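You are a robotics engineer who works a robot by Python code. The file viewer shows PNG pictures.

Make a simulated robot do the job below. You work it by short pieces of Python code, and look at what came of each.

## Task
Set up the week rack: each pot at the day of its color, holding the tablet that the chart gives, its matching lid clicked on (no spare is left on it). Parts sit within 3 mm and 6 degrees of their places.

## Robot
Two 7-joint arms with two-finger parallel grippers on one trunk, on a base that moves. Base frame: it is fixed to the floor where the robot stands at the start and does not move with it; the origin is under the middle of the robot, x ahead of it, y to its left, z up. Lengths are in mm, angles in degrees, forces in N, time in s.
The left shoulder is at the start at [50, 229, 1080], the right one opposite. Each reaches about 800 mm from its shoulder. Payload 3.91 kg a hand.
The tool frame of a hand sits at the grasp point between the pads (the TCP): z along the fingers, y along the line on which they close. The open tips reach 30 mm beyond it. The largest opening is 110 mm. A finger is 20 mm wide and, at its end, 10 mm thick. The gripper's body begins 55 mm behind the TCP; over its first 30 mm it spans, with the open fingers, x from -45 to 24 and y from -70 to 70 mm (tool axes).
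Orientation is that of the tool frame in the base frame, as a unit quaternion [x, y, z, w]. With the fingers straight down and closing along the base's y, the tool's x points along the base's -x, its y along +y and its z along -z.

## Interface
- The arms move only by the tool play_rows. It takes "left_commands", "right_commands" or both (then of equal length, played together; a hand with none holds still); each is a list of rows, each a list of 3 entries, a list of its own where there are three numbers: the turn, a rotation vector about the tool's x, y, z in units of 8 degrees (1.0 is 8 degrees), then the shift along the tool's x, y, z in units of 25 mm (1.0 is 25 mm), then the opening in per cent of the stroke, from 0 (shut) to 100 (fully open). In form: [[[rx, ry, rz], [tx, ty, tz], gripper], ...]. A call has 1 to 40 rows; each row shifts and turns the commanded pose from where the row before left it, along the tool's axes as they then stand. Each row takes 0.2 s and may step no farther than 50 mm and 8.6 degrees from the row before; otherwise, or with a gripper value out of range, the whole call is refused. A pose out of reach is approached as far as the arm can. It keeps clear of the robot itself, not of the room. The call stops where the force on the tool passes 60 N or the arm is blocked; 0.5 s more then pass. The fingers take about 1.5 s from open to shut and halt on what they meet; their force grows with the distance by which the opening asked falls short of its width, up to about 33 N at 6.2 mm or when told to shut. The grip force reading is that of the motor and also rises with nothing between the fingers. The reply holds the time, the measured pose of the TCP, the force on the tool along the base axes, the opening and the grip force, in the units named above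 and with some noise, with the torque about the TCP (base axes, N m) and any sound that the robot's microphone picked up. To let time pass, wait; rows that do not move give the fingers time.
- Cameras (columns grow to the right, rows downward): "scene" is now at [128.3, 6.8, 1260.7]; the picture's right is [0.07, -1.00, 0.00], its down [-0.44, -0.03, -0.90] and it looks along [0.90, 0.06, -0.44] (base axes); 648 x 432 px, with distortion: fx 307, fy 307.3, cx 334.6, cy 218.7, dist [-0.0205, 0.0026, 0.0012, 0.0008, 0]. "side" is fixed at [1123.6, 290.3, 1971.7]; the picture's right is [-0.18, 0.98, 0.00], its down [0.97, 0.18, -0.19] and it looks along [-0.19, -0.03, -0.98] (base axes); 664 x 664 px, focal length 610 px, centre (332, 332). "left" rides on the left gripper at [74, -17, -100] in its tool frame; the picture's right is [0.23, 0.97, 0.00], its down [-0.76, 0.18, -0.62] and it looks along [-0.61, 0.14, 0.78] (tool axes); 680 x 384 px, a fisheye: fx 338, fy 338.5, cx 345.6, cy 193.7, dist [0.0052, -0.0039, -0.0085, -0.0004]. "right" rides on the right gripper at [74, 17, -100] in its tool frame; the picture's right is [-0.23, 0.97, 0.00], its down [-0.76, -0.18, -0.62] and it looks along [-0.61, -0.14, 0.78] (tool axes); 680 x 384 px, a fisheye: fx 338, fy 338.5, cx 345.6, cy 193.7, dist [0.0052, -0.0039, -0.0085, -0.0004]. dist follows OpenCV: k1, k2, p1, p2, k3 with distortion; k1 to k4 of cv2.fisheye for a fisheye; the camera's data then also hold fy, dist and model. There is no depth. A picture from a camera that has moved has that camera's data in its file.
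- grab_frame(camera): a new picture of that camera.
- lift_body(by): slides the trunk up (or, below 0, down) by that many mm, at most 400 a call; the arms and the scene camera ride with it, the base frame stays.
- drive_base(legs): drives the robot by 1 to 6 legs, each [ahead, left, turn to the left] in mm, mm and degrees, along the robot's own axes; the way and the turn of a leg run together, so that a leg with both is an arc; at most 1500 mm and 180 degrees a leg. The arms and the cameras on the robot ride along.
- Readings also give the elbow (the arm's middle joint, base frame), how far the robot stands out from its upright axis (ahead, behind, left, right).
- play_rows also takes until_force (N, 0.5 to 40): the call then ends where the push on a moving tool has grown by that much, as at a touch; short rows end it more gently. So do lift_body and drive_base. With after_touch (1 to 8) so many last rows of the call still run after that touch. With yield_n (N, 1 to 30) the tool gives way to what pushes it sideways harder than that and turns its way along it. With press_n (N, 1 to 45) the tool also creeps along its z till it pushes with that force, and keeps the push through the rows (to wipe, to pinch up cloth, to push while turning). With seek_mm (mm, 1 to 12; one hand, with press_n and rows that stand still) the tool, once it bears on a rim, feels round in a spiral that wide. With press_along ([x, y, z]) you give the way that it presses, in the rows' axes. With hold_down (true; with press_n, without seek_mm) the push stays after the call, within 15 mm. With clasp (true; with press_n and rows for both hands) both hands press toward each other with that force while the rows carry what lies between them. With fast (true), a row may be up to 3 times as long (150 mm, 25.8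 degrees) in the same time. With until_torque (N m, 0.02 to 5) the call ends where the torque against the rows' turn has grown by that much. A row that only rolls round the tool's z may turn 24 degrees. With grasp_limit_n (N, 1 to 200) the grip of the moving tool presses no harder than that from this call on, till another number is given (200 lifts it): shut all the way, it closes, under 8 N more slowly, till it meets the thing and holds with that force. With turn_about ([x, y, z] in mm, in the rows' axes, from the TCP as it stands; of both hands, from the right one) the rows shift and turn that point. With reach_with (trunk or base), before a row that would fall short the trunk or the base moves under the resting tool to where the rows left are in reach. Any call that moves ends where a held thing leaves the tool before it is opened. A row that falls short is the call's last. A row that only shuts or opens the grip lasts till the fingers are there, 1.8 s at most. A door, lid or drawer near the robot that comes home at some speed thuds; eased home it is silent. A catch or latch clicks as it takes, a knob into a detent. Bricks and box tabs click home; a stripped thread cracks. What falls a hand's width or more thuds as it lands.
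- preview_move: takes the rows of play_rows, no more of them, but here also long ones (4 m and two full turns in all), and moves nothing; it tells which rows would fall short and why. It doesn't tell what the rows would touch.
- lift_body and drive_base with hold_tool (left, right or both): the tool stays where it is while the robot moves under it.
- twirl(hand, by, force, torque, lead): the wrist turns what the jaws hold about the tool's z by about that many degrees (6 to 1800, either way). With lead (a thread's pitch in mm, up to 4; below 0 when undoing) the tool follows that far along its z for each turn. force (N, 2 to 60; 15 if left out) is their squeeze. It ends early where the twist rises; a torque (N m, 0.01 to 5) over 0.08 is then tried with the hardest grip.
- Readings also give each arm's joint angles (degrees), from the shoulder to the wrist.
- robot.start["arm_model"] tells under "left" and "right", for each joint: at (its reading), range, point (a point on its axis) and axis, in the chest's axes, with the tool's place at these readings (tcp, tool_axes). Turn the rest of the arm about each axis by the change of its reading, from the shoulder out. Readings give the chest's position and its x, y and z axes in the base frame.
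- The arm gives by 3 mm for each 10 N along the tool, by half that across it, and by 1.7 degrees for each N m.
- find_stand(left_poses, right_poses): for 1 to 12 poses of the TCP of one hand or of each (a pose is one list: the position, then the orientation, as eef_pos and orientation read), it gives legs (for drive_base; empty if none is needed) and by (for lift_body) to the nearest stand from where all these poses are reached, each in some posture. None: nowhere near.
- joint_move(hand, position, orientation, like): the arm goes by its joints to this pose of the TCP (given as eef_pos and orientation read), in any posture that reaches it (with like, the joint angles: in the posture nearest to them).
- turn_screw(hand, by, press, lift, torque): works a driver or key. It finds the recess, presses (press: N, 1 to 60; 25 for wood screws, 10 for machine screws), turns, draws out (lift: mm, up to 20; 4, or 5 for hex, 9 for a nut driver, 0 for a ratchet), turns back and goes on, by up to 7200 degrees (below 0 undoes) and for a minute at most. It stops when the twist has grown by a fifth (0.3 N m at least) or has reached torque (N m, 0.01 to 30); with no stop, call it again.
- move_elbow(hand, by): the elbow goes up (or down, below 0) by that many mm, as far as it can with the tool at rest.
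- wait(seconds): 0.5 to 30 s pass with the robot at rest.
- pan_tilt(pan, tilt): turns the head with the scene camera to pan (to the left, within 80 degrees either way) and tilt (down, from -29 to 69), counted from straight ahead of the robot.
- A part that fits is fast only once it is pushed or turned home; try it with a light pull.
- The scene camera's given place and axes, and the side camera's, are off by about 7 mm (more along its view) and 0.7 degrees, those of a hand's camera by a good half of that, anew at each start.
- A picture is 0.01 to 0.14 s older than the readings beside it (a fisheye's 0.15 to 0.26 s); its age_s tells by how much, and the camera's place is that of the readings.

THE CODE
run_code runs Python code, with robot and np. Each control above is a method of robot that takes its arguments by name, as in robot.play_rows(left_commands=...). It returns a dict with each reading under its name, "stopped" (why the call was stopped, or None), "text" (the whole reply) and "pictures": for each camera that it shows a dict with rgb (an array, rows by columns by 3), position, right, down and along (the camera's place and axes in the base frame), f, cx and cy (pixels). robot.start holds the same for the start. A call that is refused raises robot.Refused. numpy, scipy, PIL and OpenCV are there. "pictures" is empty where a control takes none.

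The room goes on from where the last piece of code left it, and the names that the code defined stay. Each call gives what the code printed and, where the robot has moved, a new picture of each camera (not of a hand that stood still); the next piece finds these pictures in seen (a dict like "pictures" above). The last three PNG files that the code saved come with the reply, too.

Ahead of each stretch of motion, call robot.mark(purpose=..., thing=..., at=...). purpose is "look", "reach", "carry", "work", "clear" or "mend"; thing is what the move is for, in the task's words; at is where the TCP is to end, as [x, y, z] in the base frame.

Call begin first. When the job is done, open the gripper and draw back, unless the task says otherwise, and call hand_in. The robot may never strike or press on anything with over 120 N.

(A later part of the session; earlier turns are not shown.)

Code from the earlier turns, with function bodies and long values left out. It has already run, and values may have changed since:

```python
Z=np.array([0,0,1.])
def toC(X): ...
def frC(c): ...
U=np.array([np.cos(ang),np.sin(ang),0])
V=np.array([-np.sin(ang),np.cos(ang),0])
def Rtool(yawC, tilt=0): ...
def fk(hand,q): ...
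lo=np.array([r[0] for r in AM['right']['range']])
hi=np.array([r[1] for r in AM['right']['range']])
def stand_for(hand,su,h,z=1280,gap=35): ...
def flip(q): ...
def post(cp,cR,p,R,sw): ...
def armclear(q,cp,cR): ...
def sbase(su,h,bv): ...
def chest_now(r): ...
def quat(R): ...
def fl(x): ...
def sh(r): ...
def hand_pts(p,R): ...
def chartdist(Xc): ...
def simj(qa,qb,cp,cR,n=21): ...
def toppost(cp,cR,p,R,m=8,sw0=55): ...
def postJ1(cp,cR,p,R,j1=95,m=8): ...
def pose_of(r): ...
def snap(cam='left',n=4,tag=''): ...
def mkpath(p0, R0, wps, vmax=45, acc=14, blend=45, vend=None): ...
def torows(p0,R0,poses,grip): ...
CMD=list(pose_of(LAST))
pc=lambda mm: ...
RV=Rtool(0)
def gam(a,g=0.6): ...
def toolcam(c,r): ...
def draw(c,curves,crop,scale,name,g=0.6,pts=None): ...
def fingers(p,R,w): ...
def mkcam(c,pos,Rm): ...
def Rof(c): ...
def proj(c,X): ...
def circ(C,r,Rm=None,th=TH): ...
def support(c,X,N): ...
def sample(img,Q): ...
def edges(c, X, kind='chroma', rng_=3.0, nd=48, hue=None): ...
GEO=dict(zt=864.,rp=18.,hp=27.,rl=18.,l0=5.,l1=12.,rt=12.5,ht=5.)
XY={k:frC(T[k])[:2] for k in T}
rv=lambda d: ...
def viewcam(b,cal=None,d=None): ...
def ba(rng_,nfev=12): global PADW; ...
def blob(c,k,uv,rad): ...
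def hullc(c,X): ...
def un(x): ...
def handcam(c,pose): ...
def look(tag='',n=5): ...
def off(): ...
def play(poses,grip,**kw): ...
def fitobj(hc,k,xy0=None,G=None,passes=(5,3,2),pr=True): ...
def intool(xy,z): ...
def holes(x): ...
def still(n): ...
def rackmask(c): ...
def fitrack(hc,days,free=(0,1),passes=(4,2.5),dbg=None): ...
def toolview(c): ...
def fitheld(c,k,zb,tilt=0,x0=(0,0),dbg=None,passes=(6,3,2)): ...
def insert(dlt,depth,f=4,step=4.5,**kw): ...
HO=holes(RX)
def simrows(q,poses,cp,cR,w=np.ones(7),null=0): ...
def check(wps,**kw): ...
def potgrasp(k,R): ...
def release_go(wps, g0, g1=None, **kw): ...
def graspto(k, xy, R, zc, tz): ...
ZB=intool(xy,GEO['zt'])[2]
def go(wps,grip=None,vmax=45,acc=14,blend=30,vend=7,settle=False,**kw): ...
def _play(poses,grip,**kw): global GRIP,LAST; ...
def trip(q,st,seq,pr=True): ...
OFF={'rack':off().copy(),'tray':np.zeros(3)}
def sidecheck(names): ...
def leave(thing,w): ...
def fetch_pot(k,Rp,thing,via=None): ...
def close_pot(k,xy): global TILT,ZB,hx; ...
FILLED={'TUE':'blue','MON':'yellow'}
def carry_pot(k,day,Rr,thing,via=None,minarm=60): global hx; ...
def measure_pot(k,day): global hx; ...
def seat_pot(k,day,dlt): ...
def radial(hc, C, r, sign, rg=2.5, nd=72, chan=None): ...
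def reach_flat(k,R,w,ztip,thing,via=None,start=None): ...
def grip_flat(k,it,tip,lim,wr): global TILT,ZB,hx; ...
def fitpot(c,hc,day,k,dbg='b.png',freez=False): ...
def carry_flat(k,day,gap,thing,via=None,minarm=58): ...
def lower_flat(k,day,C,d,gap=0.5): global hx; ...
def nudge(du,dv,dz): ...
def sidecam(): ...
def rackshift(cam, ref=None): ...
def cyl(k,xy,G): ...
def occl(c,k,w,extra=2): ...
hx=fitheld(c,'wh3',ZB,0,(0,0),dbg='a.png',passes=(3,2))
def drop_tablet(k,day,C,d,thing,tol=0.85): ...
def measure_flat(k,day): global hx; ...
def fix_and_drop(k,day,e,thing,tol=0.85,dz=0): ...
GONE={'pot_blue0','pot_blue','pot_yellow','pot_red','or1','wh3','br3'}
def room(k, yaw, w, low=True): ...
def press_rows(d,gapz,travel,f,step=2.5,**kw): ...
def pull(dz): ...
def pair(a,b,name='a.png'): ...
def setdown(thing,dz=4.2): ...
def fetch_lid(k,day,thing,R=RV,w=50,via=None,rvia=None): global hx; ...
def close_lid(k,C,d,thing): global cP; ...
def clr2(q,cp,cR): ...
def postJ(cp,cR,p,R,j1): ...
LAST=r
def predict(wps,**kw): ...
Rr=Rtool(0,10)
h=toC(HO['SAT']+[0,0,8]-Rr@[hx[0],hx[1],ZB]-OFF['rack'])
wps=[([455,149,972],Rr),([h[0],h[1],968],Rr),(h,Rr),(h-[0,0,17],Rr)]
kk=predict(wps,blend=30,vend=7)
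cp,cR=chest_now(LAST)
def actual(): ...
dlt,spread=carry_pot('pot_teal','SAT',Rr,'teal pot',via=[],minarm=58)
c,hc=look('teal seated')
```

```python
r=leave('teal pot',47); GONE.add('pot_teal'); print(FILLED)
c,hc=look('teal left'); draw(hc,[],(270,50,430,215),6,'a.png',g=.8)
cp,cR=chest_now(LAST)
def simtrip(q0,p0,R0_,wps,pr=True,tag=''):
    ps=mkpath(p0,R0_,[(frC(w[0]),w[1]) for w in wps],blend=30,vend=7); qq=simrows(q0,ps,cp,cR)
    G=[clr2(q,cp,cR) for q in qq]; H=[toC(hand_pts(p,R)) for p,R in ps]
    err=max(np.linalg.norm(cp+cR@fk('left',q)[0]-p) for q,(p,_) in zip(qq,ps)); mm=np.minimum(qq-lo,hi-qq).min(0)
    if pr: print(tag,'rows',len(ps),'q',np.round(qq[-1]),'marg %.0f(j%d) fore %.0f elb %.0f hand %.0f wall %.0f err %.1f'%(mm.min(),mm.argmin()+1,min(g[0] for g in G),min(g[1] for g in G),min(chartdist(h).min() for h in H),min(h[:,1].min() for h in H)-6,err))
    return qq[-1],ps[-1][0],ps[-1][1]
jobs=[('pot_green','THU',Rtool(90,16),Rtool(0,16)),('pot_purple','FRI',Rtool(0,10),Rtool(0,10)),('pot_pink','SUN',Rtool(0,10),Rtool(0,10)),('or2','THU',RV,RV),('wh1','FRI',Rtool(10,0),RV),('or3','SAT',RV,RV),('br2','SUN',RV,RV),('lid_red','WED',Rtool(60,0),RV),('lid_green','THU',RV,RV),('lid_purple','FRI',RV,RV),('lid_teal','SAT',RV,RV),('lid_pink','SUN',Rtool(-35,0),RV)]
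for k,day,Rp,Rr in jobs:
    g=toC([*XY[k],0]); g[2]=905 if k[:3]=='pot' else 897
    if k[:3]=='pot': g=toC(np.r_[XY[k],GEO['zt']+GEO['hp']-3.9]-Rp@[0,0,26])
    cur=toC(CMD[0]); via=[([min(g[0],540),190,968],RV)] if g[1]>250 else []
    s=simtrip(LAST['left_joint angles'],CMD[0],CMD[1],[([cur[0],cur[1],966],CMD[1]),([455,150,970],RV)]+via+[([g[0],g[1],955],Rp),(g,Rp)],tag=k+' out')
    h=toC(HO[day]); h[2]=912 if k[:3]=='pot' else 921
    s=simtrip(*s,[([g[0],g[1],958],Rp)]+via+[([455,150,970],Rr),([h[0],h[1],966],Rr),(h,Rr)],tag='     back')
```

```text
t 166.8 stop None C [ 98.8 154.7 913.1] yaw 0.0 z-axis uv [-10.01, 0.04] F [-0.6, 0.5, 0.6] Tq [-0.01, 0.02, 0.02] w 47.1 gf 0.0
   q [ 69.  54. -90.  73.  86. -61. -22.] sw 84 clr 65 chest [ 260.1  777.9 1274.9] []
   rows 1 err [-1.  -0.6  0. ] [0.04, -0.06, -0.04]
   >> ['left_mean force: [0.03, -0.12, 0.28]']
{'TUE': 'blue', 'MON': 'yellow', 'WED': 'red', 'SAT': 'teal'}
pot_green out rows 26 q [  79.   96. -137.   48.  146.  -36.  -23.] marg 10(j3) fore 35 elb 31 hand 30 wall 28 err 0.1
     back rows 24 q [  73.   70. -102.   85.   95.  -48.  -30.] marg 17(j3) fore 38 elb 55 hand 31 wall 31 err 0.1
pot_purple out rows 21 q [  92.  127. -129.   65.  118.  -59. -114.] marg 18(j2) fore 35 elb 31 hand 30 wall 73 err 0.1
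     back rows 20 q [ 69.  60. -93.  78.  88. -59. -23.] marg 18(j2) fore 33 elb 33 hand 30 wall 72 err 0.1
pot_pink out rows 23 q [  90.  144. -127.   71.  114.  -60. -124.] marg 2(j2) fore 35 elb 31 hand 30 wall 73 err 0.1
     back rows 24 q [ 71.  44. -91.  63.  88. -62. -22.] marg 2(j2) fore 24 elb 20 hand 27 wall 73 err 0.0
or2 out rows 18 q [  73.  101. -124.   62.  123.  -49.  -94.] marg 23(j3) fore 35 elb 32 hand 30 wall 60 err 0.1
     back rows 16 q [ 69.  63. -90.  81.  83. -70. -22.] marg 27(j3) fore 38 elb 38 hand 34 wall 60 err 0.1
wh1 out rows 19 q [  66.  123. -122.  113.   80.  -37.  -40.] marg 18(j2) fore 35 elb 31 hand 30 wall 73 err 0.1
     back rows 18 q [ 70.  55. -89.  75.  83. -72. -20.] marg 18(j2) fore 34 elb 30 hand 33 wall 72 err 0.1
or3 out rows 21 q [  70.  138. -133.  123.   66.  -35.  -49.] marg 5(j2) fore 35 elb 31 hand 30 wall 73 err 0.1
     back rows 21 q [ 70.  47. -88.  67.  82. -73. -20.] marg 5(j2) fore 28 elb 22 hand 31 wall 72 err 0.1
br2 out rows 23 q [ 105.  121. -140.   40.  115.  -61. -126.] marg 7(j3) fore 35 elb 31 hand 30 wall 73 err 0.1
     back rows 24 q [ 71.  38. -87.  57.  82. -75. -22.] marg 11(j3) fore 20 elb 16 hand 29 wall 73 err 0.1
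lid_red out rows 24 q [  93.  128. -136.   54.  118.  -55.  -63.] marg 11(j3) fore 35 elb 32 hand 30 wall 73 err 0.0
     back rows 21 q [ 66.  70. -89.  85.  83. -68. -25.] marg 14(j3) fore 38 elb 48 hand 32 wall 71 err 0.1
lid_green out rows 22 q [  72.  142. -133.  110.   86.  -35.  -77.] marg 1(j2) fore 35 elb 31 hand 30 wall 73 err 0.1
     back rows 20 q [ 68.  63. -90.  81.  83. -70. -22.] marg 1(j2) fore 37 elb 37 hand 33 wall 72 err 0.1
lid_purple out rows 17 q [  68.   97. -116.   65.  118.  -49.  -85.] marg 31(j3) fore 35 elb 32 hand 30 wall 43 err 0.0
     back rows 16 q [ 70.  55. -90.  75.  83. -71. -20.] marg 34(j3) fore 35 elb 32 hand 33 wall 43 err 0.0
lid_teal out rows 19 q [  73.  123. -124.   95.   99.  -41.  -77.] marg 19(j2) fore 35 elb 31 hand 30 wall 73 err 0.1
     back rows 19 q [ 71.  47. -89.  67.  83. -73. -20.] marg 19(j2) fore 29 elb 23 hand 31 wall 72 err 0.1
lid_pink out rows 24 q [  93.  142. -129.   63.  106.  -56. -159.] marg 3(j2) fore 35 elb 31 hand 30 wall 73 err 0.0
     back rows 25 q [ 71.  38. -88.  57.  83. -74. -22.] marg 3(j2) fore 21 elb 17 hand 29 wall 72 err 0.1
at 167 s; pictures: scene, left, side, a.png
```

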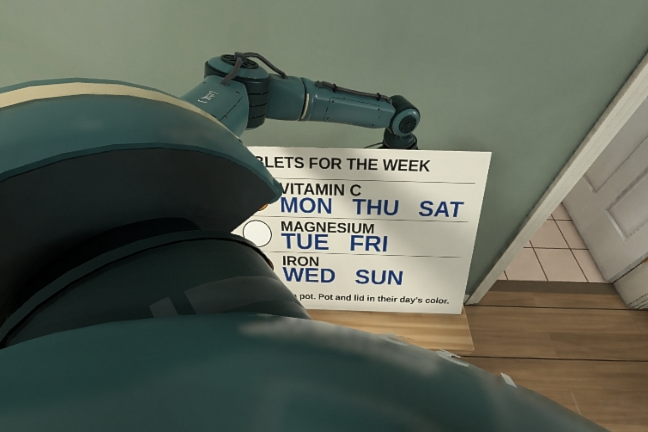

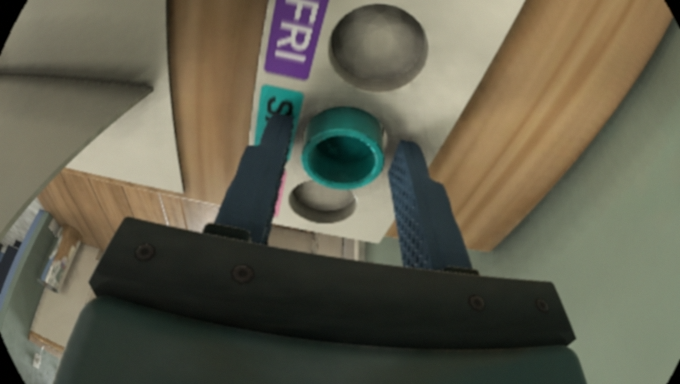

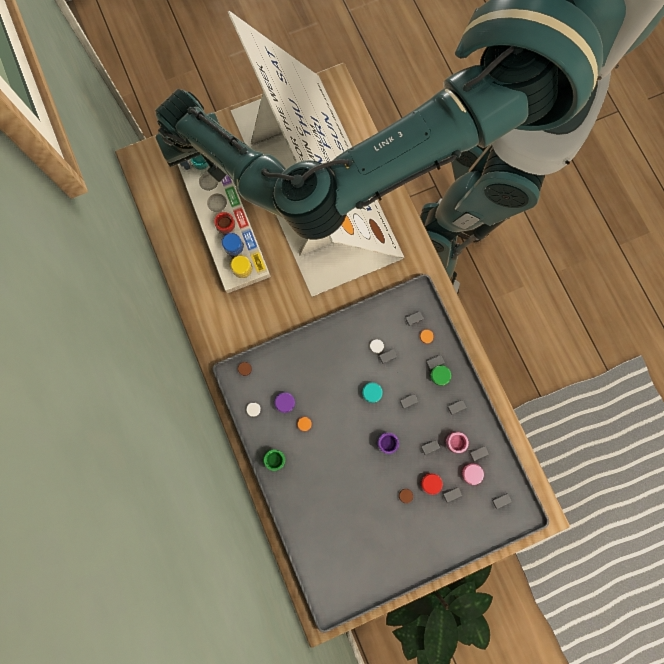

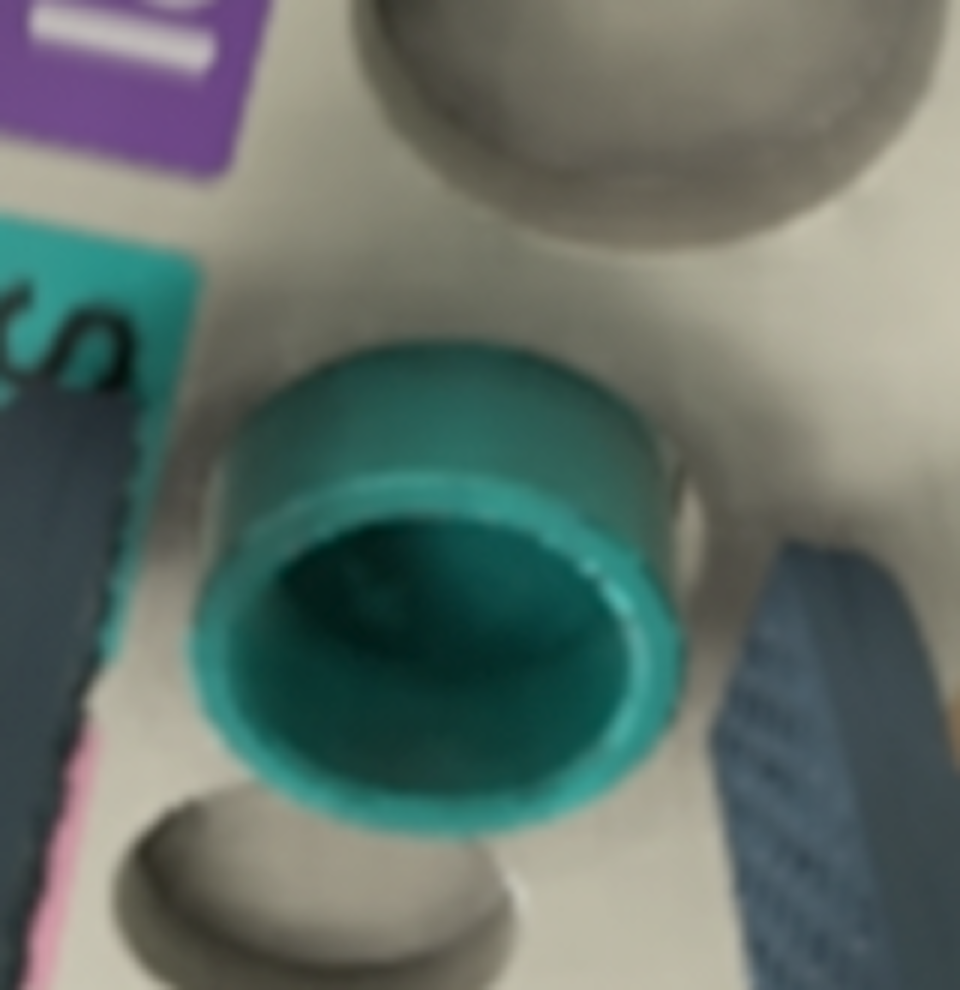

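```python
sidecheck([k for k in ['pot_green','pot_purple','pot_pink','or2','or3','wh1','br2','lid_red','lid_green','lid_purple','lid_teal','lid_pink','wh2','br1']])
print(room('pot_green',90,54,low=False))
c,hc=fetch_pot('pot_green',Rtool(90,16),'green pot',via=[([610,122,968],Rtool(82,15))])
```

```text
side {'pot_green': [-0.1, -0.3], 'pot_purple': [0.1, 0.3], 'pot_pink': [0.7, -0.5], 'or2': [0.1, -0.1], 'or3': [0.2, -0.6], 'wh1': [1.0, -0.6], 'br2': [-0.2, -0.1], 'lid_red': [0.1, 0.0], 'lid_green': [0.4, 0.2], 'lid_purple': [-0.2, -0.0], 'lid_teal': [0.1, -0.1], 'lid_pink': [0.2, 0.1], 'wh2': [0.4, 0.8], 'br1': [-0.2, -0.3]}
wh2:49
  plan rows 27 end q [  75.   95. -135.   48.  148.  -36.  -24.] margin 12(j3) arm clr min 71 end 208 hand-chart 30 wall 38 err 0.1
t 172.8 stop None C [675.9  70.7 907.4] yaw 90.0 z-axis uv [-0.07, -15.75] F [-0.1, -0.3, -0.1] Tq [0.02, 0.0, 0.02] w 54.1 gf 0.0
   q [  74.   95. -133.   48.  148.  -36.  -23.] sw 32 clr 208 chest [ 260.1  777.8 1274.6] []
   rows 28 err [-1.6 -1.   1.4] [0.07, 0.05, -0.02]
  fit pot_green [678.   60.6] moved [ 0.5 -3.9] n 48 rms 0.38 dr -0.26 st 8
  in tool [-2.4  2.2 28.1]
t 174.6 stop None C [675.9  70.7 907.7] yaw 90.0 z-axis uv [-0.07, -15.75] F [0.2, -0.5, -0.1] Tq [0.01, -0.01, 0.0] w 35.2 gf 12.6
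   q [  74.   95. -133.   48.  148.  -36.  -23.] sw 32 clr 208 chest [ 260.1  777.9 1274.6] []
   rows 1 err [-1.6 -1.   1.7] [0.07, 0.05, -0.02]
   >> ['left_mean force: [-0.3, -0.11, 0.11]']
  fit pot_green [676.2  60.4] moved [-1.3 -4.1] n 48 rms 0.39 dr 0.06 st 6
  held pot_green [2.34, 0.45] dr 0.18 rms 0.22 n 42 st 8
  ZB 45.5 tilt 16.0
at 175 s; pictures: scene, left, side, a.png
```

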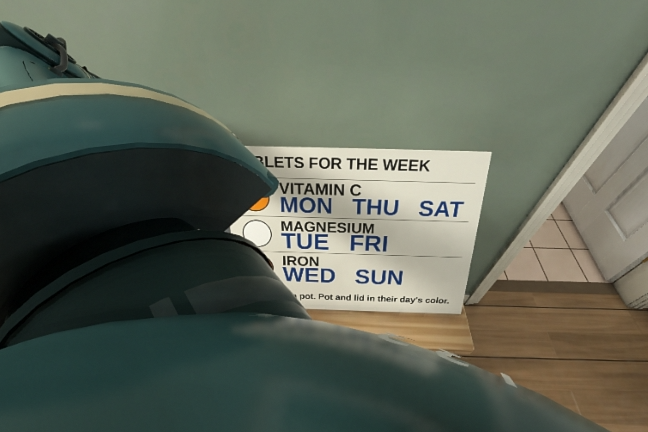

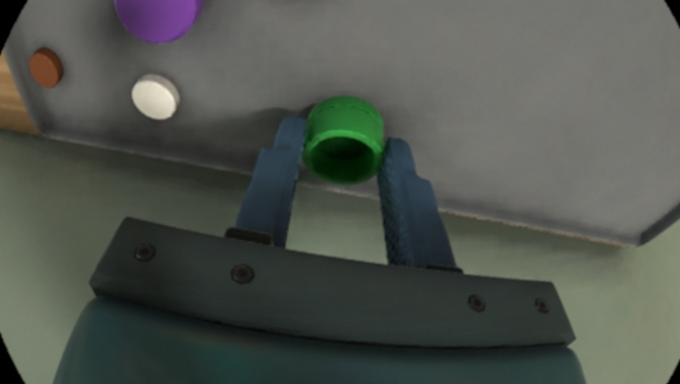

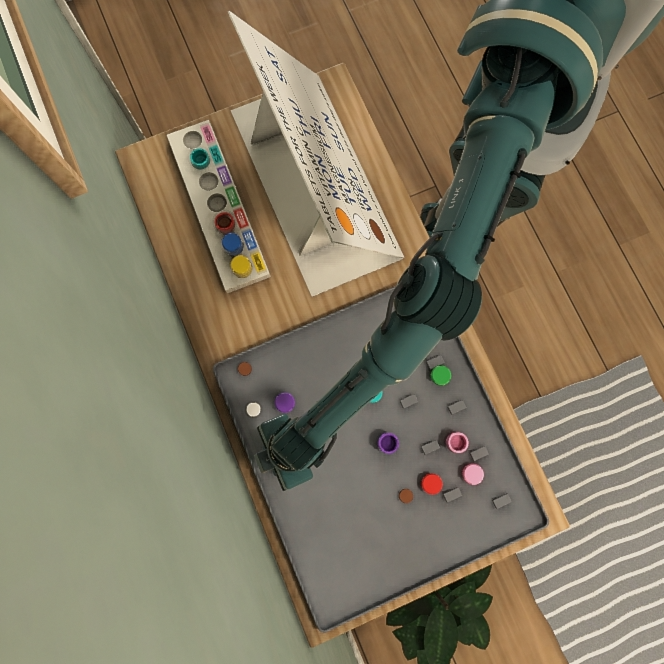

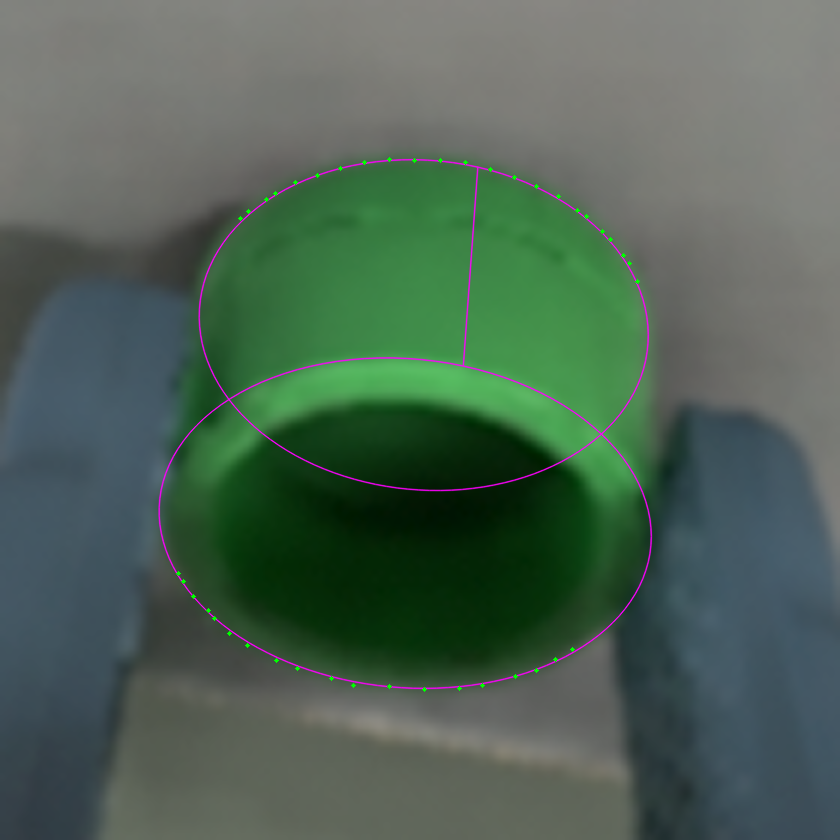

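```python
cur=toC(CMD[0]); Rr=Rtool(0,16)
via=[([cur[0],cur[1]+3,962],CMD[1]),([610,122,968],Rtool(82,16))]
h=toC(HO['THU']+[0,0,8]-Rr@[hx[0],hx[1],ZB]-OFF['rack'])
kk=predict(via+[([455,149,972],Rr),([h[0],h[1],968],Rr),(h,Rr),(h-[0,0,17],Rr)],blend=30,vend=7)
assert kk['fg']>22 and kk['eg']>22
dlt,spread=carry_pot('pot_green','THU',Rr,'green pot',via=via,minarm=58); actual(); print(spread)
```

```text
plan rows 24 end q [ 69.  72. -96.  86.  94. -50. -30.] margin 20(j3) arm clr min 72 end 72 hand-chart 31 wall 38 err 0.1
   forearm gap min 36 end 36 | elbow gap min 57 end 57 | elbow end [ 484.  285. 1231.]
  plan rows 24 end q [ 69.  72. -96.  86.  94. -50. -30.] margin 20(j3) arm clr min 72 end 72 hand-chart 31 wall 38 err 0.1
t 179.9 stop None C [195.5 153.1 932.8] yaw 0.1 z-axis uv [-15.87, 0.05] F [0.3, 0.3, -0.4] Tq [0.01, 0.0, 0.03] w 35.1 gf 12.8
   q [ 71.  73. -95.  88.  94. -52. -30.] sw 76 clr 79 chest [ 260.1  777.8 1274.9] []
   rows 26 err [-1.1  0.9 -0.4] [0.05, -0.08, -0.14]
  held pot_green [2.47, 0.33] dr 0.01 rms 0.28 n 42 st 7
  rack [326.33, 146.37, -2.15, 47.05, 878.0, 18.8] rms 0.60 [('THU', 20), ('FRI', 13)]
  rack [326.36, 146.31, -2.15, 47.05, 878.0, 18.8] rms 0.71 [('THU', 20)]
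  rack [326.36, 146.38, -2.15, 47.05, 878.04, 18.8] rms 0.60 [('THU', 20), ('FRI', 13)]
  hole-pot [[0.05, -1.12, -10.35], [0.08, -1.18, -10.35], [0.08, -1.11, -10.31]]
   actual forearm gap 43 elbow gap 64 [ 489.  287. 1237.] [ 489.  286. 1240.]
0.062109733314855475
at 180 s; pictures: scene, left, side, a.png
```

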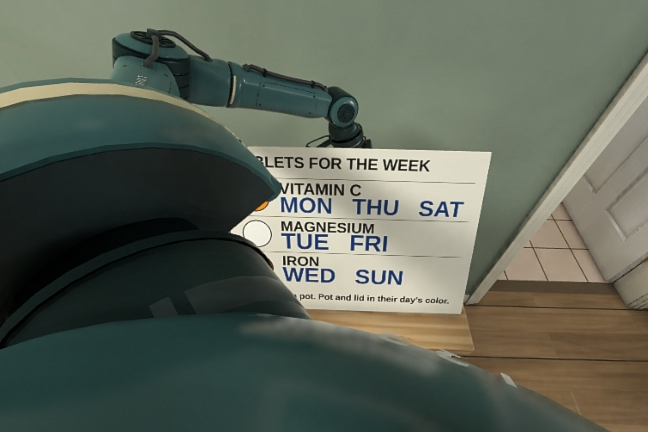

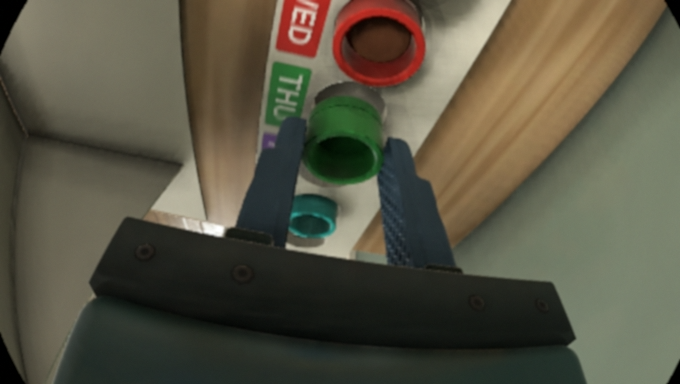

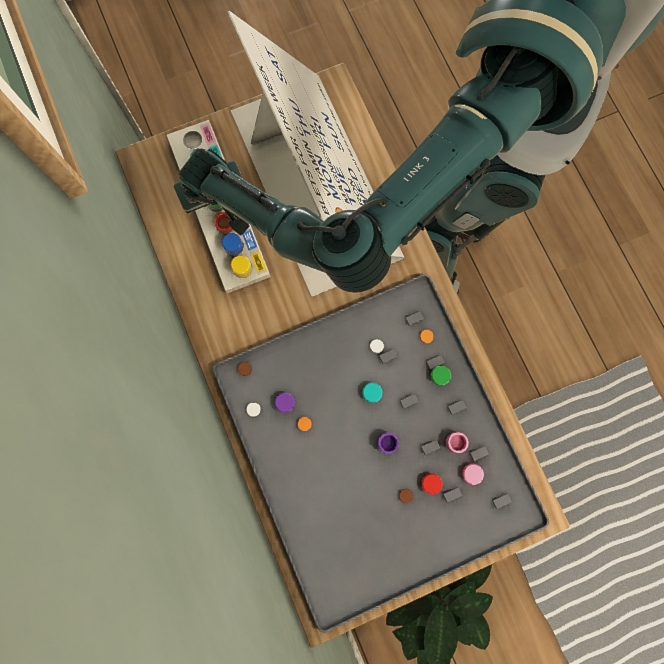

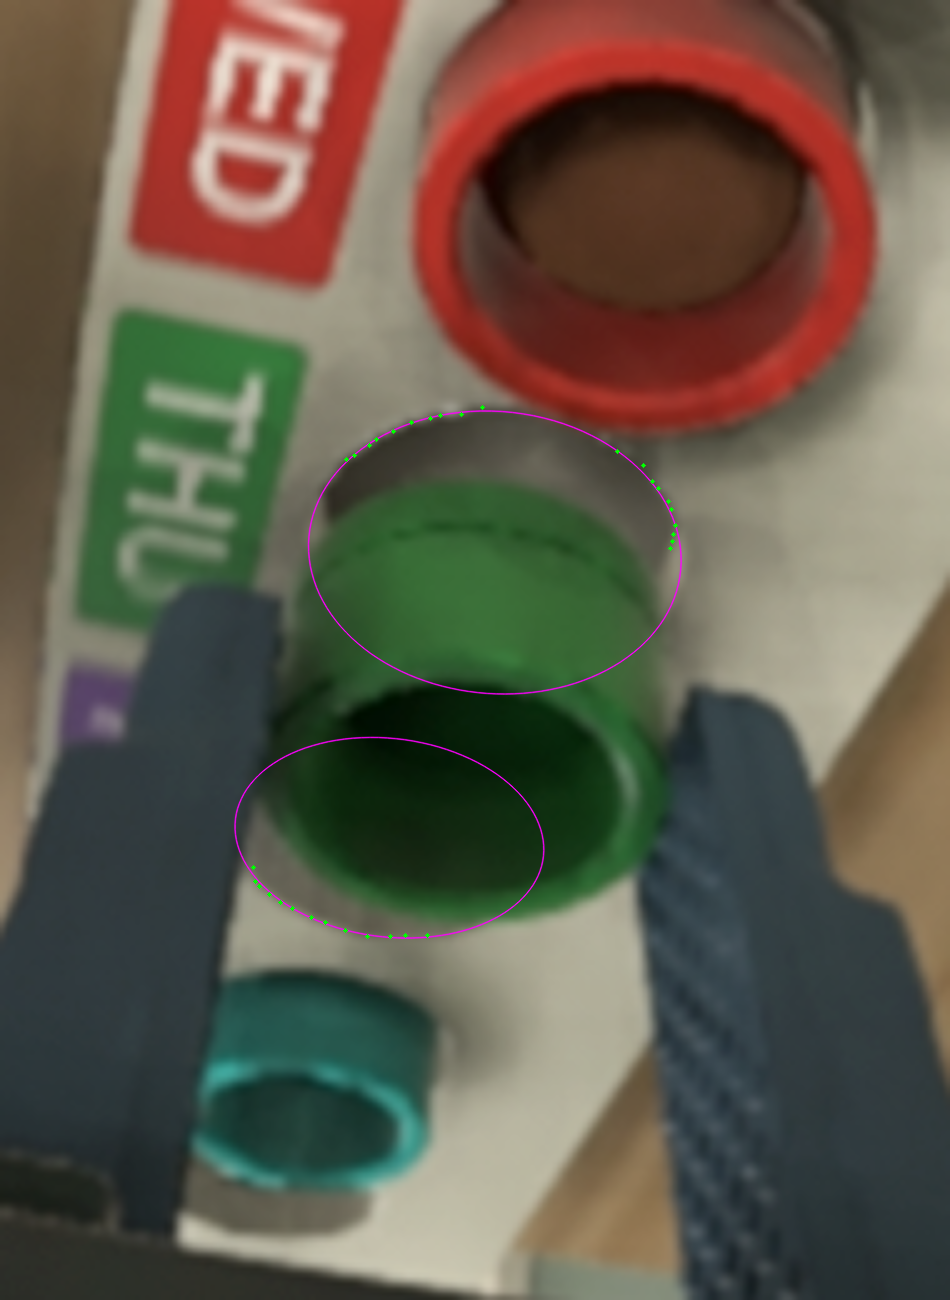

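```python
b=seat_pot('pot_green','THU',dlt); actual()
c,hc=look('green seated'); draw(hc,[],(270,50,430,215),6,'a.png',g=.8)
```

```text
t 181.8 stop stopped in row 5 (left hand): the force on the tool changed by as much as was asked; the commanded pose now lies on the row's line, as far along as the tool got C [196.1 151.2 914.6] yaw 0.2 z-axis uv [-15.8, -0.11] F [-0.5, 0.5, 1.1] Tq [-0.04, 0.0, -0.03] w 35.1 gf 12.6
   q [ 68.  72. -95.  86.  94. -50. -30.] sw 75 clr 71 chest [ 260.1  778.  1274.8] []
   rows 5 err [-0.6  0.2  0. ] [-0.11, -0.0, -0.23]
   >> ["stopped in row 5 (left hand): the force on the tool changed by as much as was asked; the commanded pose now lies on the row's line, as far along as the tool got"]
  pot bottom [185.9 150.8 870.1]
   actual forearm gap 35 elbow gap 55 [ 483.  286. 1230.] [ 481.  286. 1228.]
at 182 s; pictures: scene, left, side, a.png
```

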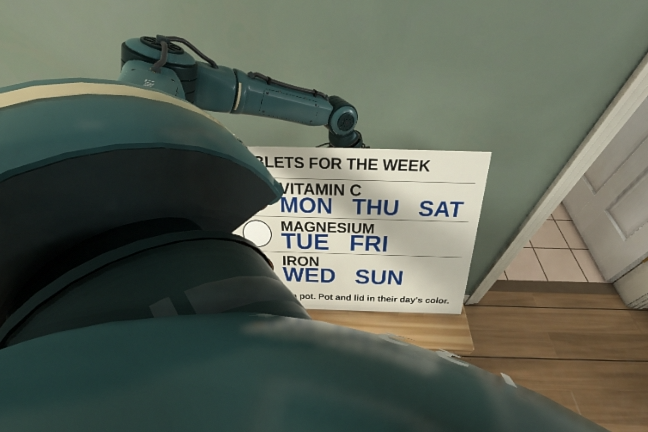

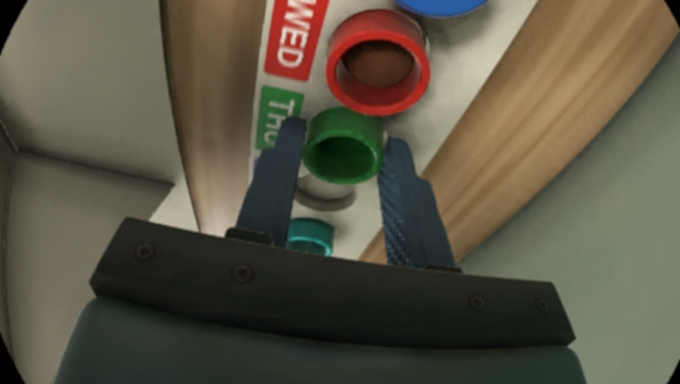

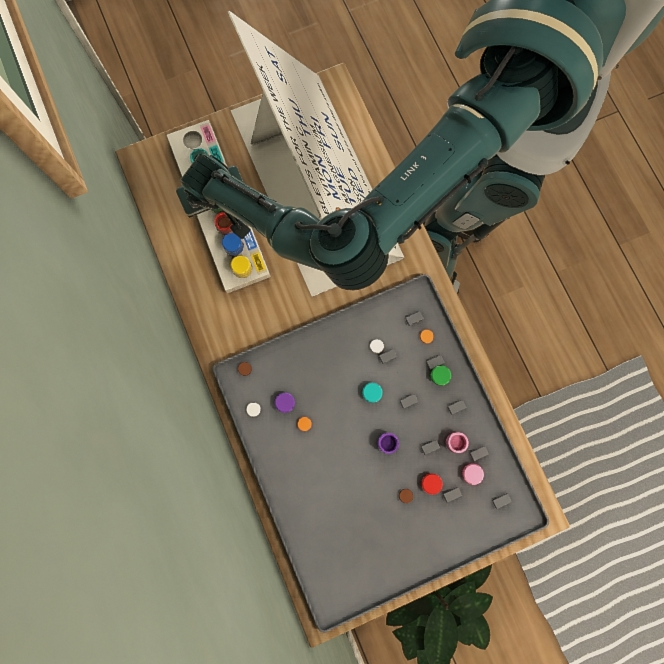

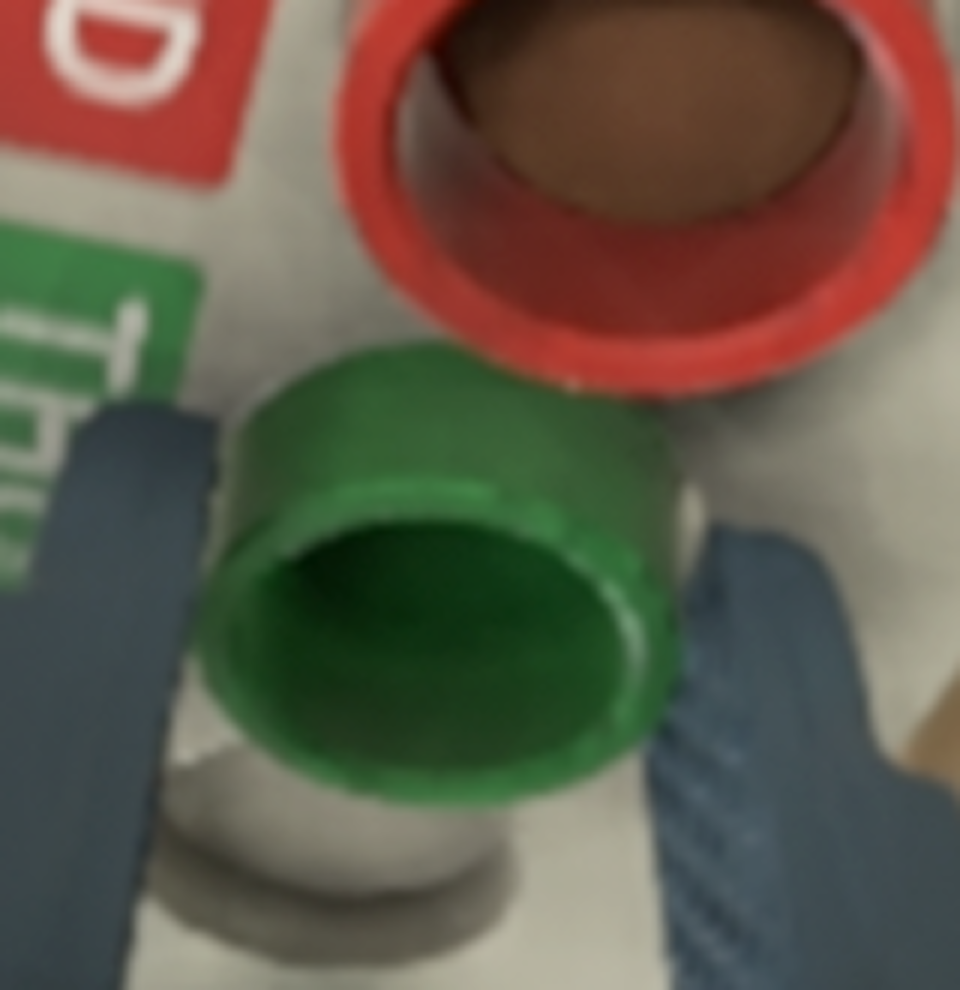

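```python
r=leave('green pot',47); GONE.add('pot_green'); print(FILLED)
c,hc=look('green left'); draw(hc,[],(270,50,430,215),6,'b.png',g=.8)
OFF['tray']=np.zeros(3)
print(room('pot_purple',0,54,low=False),room('pot_purple',20,54,low=False))
c,hc=fetch_pot('pot_purple',Rtool(0,10),'purple pot',via=[([560,180,970],Rtool(0,10))])
```

```text
t 182.3 stop None C [196.  151.4 914.6] yaw 0.2 z-axis uv [-15.8, -0.11] F [0.0, 0.9, -0.2] Tq [-0.02, 0.04, 0.01] w 47.1 gf 0.0
   q [ 68.  72. -95.  86.  94. -50. -30.] sw 75 clr 71 chest [ 260.1  777.9 1274.9] []
   rows 1 err [-0.6  0.4  0. ] [-0.11, -0.0, -0.23]
   >> ['left_mean force: [-0.23, 0.42, 0.27]']
{'TUE': 'blue', 'MON': 'yellow', 'WED': 'red', 'SAT': 'teal', 'THU': 'green'}
pot_pink:67 lid_teal:56
  plan rows 19 end q [  89.  125. -130.   65.  122.  -57. -115.] margin 17(j3) arm clr min 77 end 304 hand-chart 34 wall 72 err 0.1
t 186.7 stop None C [736.9 262.2 906.1] yaw 0.1 z-axis uv [-10.04, -0.07] F [0.2, -0.2, 0.3] Tq [0.0, 0.06, 0.05] w 54.3 gf 0.1
   q [  90.  126. -131.   65.  122.  -58. -115.] sw 54 clr 306 chest [ 259.7  779.4 1277.6] []
   rows 20 err [ 0.1  1.  -0.5] [-0.07, -0.09, -0.14]
  fit pot_purple [732.7 260.2] moved [ 0.3 -1. ] n 48 rms 0.30 dr -0.50 st 10
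  in tool [ 0.2  1.9 25.4]
t 188.0 stop None C [736.9 262.2 906.3] yaw 0.1 z-axis uv [-10.04, -0.07] F [0.0, -0.3, -0.7] Tq [-0.01, -0.02, -0.01] w 34.6 gf 11.8
   q [  90.  126. -131.   65.  122.  -58. -115.] sw 54 clr 306 chest [ 259.7  779.5 1277.6] []
   rows 1 err [ 0.1  1.  -0.3] [-0.07, -0.09, -0.14]
   >> ['left_mean force: [0.12, 0.09, 0.15]']
  fit pot_purple [731.6 261.7] moved [-0.7  0.5] n 47 rms 0.38 dr -0.21 st 9
  held pot_purple [2.3, 0.44] dr 0.00 rms 0.36 n 42 st 9
  ZB 43.3 tilt 10.1
at 188 s; pictures: scene, left, side, b.png, a.png
```

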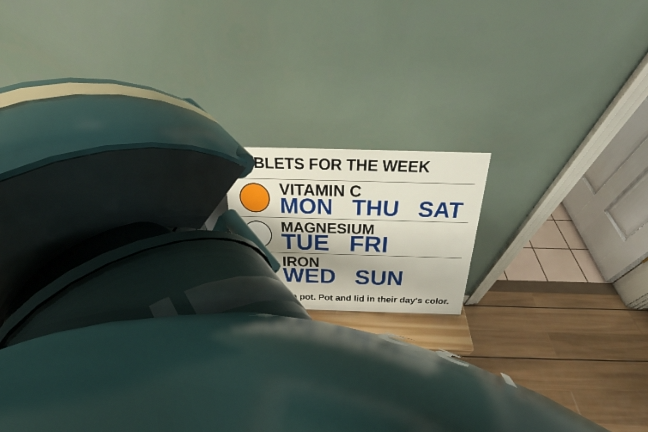

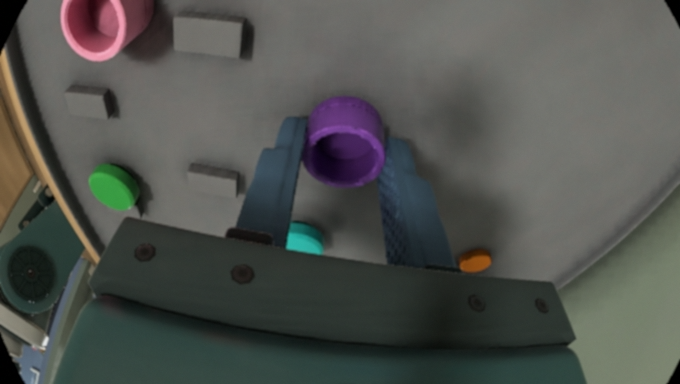

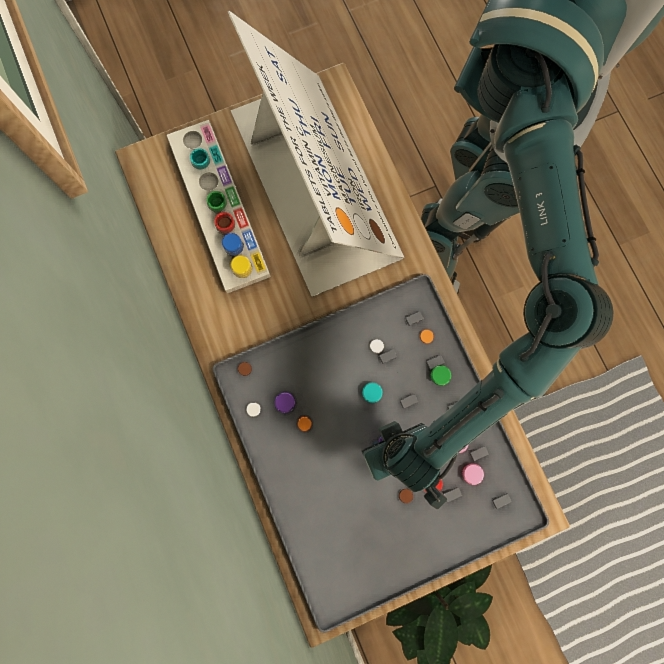

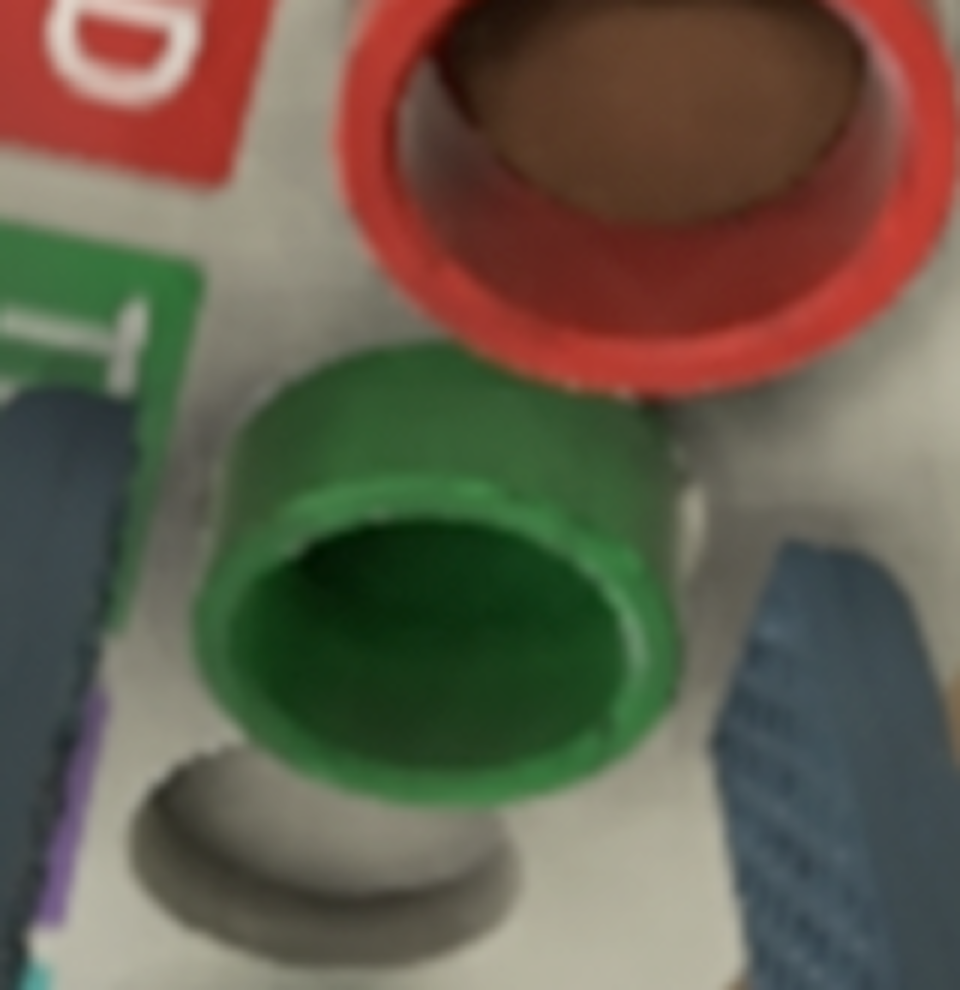

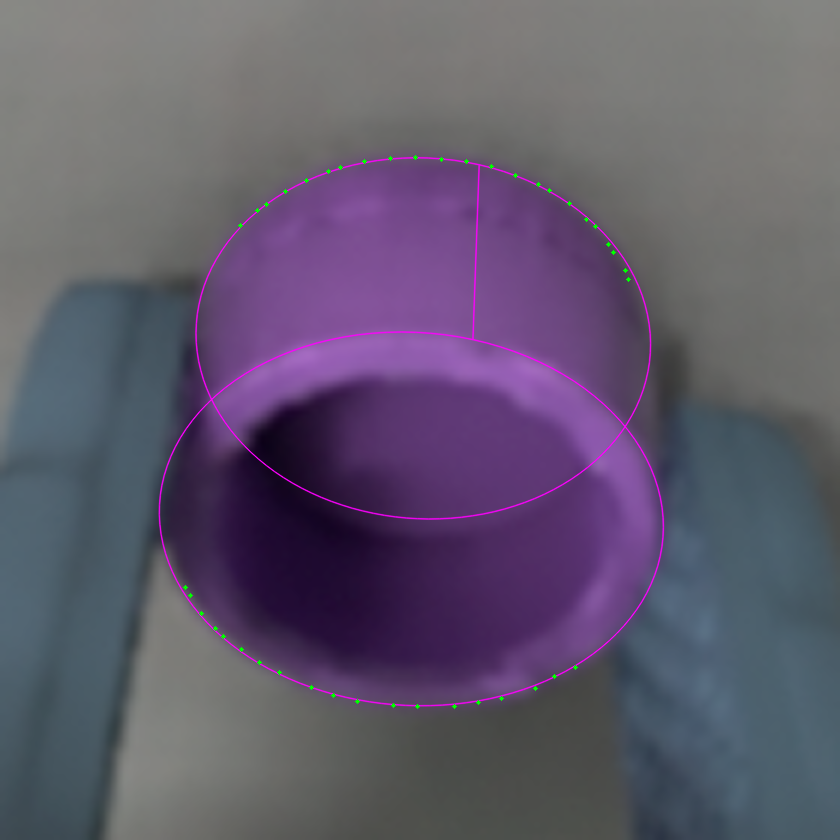

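```python
cur=toC(CMD[0]); Rr=Rtool(0,10)
via=[([cur[0],cur[1],962],CMD[1]),([560,180,970],Rr)]
h=toC(HO['FRI']+[0,0,8]-Rr@[hx[0],hx[1],ZB]-OFF['rack'])
kk=predict(via+[([455,149,972],Rr),([h[0],h[1],968],Rr),(h,Rr),(h-[0,0,17],Rr)],blend=30,vend=7)
assert kk['fg']>22 and kk['eg']>22
dlt,spread=carry_pot('pot_purple','FRI',Rr,'purple pot',via=via,minarm=58); actual(); print(spread)
```

```text
plan rows 20 end q [ 68.  61. -91.  78.  88. -59. -24.] margin 19(j2) arm clr min 69 end 69 hand-chart 31 wall 71 err 0.0
   forearm gap min 33 end 33 | elbow gap min 34 end 34 | elbow end [ 428.  275. 1214.]
  plan rows 20 end q [ 68.  61. -91.  78.  88. -59. -24.] margin 19(j2) arm clr min 69 end 69 hand-chart 31 wall 71 err 0.0
t 192.5 stop None C [143.8 150.2 928.3] yaw 0.1 z-axis uv [-9.93, -0.11] F [-0.2, -0.5, -0.1] Tq [-0.04, 0.03, -0.03] w 34.7 gf 11.2
   q [ 69.  62. -89.  81.  87. -62. -23.] sw 83 clr 75 chest [ 258.7  779.6 1276.1] []
   rows 22 err [-2.1 -2.  -1.1] [-0.11, 0.02, -0.14]
  held pot_purple [2.26, 0.29] dr 0.03 rms 0.29 n 42 st 6
  rack [328.13, 145.12, -2.15, 47.05, 878.0, 18.8] rms 1.01 [('FRI', 32), ('SUN', 32)]
  rack [327.96, 145.07, -2.15, 47.05, 878.0, 18.8] rms 0.78 [('FRI', 33)]
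  rack [326.71, 144.68, -2.15, 47.05, 875.57, 18.8] rms 0.58 [('FRI', 31), ('SUN', 31)]
  hole-pot [[1.51, 2.3, -7.25], [1.35, 2.25, -7.25], [0.1, 1.85, -9.68]]
   actual forearm gap 39 elbow gap 39 [ 433.  276. 1217.] [ 433.  273. 1212.]
1.1546529818573674
at 193 s; pictures: scene, left, side, a.png
```

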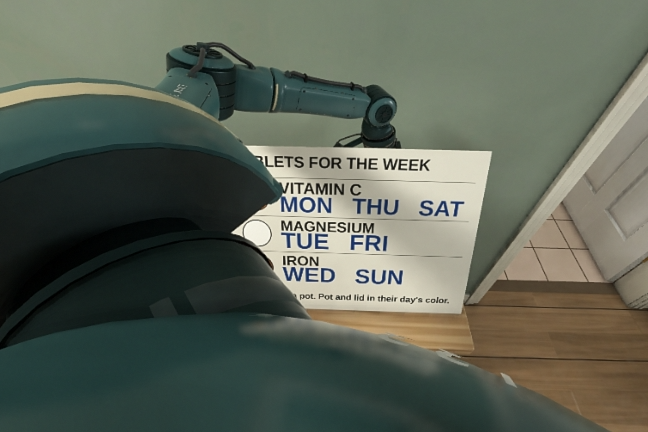

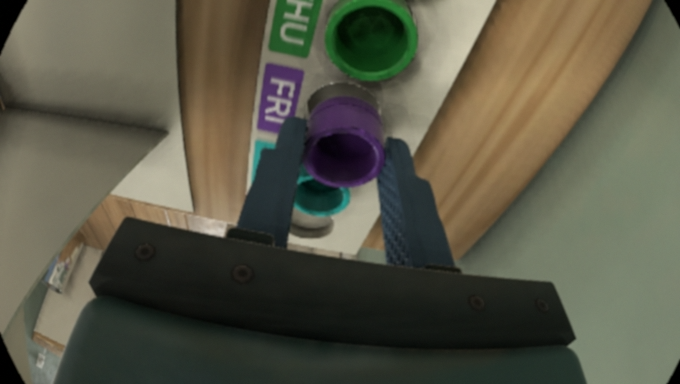

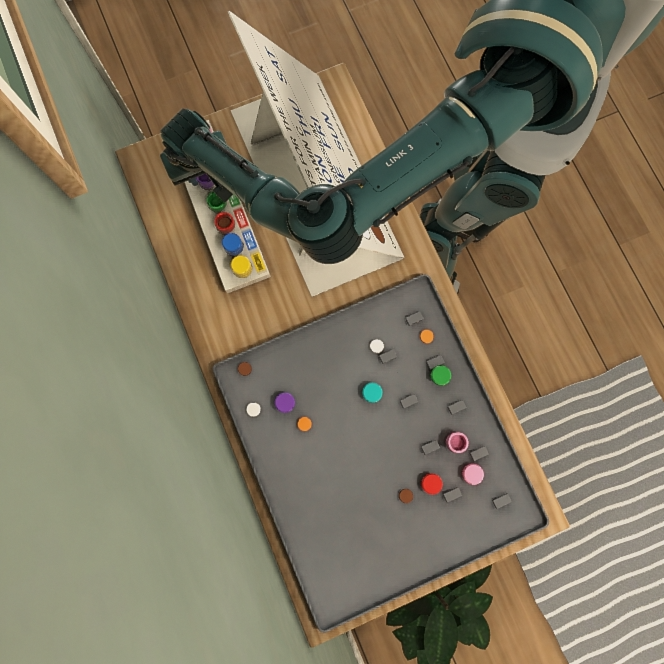

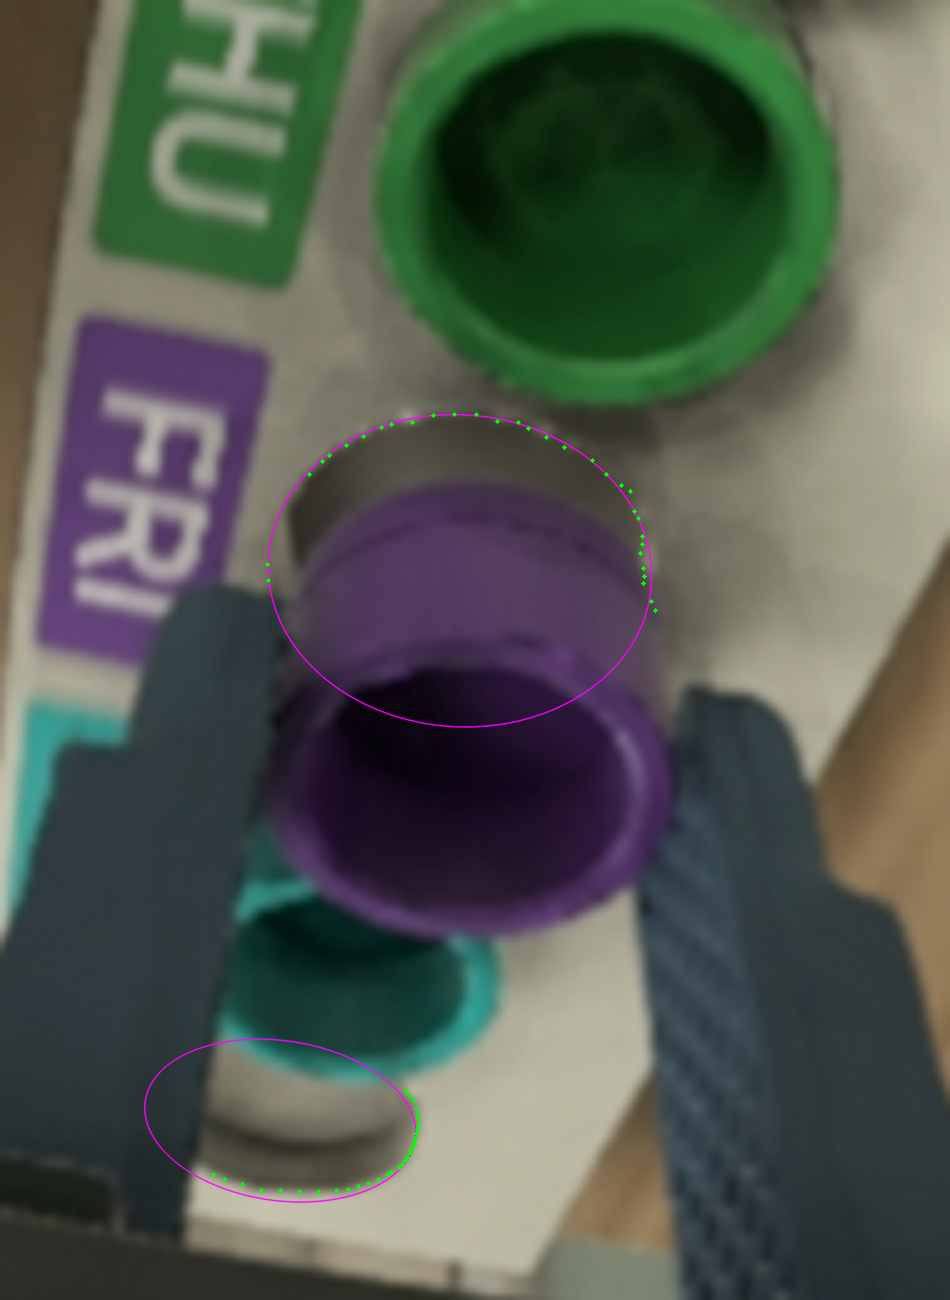

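```python
dlt=0.6*U+1.7*V-8.3*Z
b=seat_pot('pot_purple','FRI',dlt); actual()
c,hc=look('purple seated'); draw(hc,[],(270,50,430,215),6,'a.png',g=.8)
```

```text
t 194.4 stop stopped in row 5 (left hand): the force on the tool changed by as much as was asked; the commanded pose now lies on the row's line, as far along as the tool got C [144.3 154.5 912.5] yaw 0.1 z-axis uv [-9.96, -0.22] F [0.9, -0.9, -0.2] Tq [-0.05, -0.01, -0.02] w 34.7 gf 11.2
   q [ 67.  61. -89.  80.  86. -60. -23.] sw 82 clr 66 chest [ 258.6  779.6 1276.1] []
   rows 5 err [-2.2  0.5  0. ] [-0.22, -0.01, -0.13]
   >> ["stopped in row 5 (left hand): the force on the tool changed by as much as was asked; the commanded pose now lies on the row's line, as far along as the tool got"]
  pot bottom [139.  154.1 869.5]
   actual forearm gap 30 elbow gap 31 [ 430.  276. 1211.] [ 427.  273. 1210.]
at 194 s; pictures: scene, left, side, a.png
```

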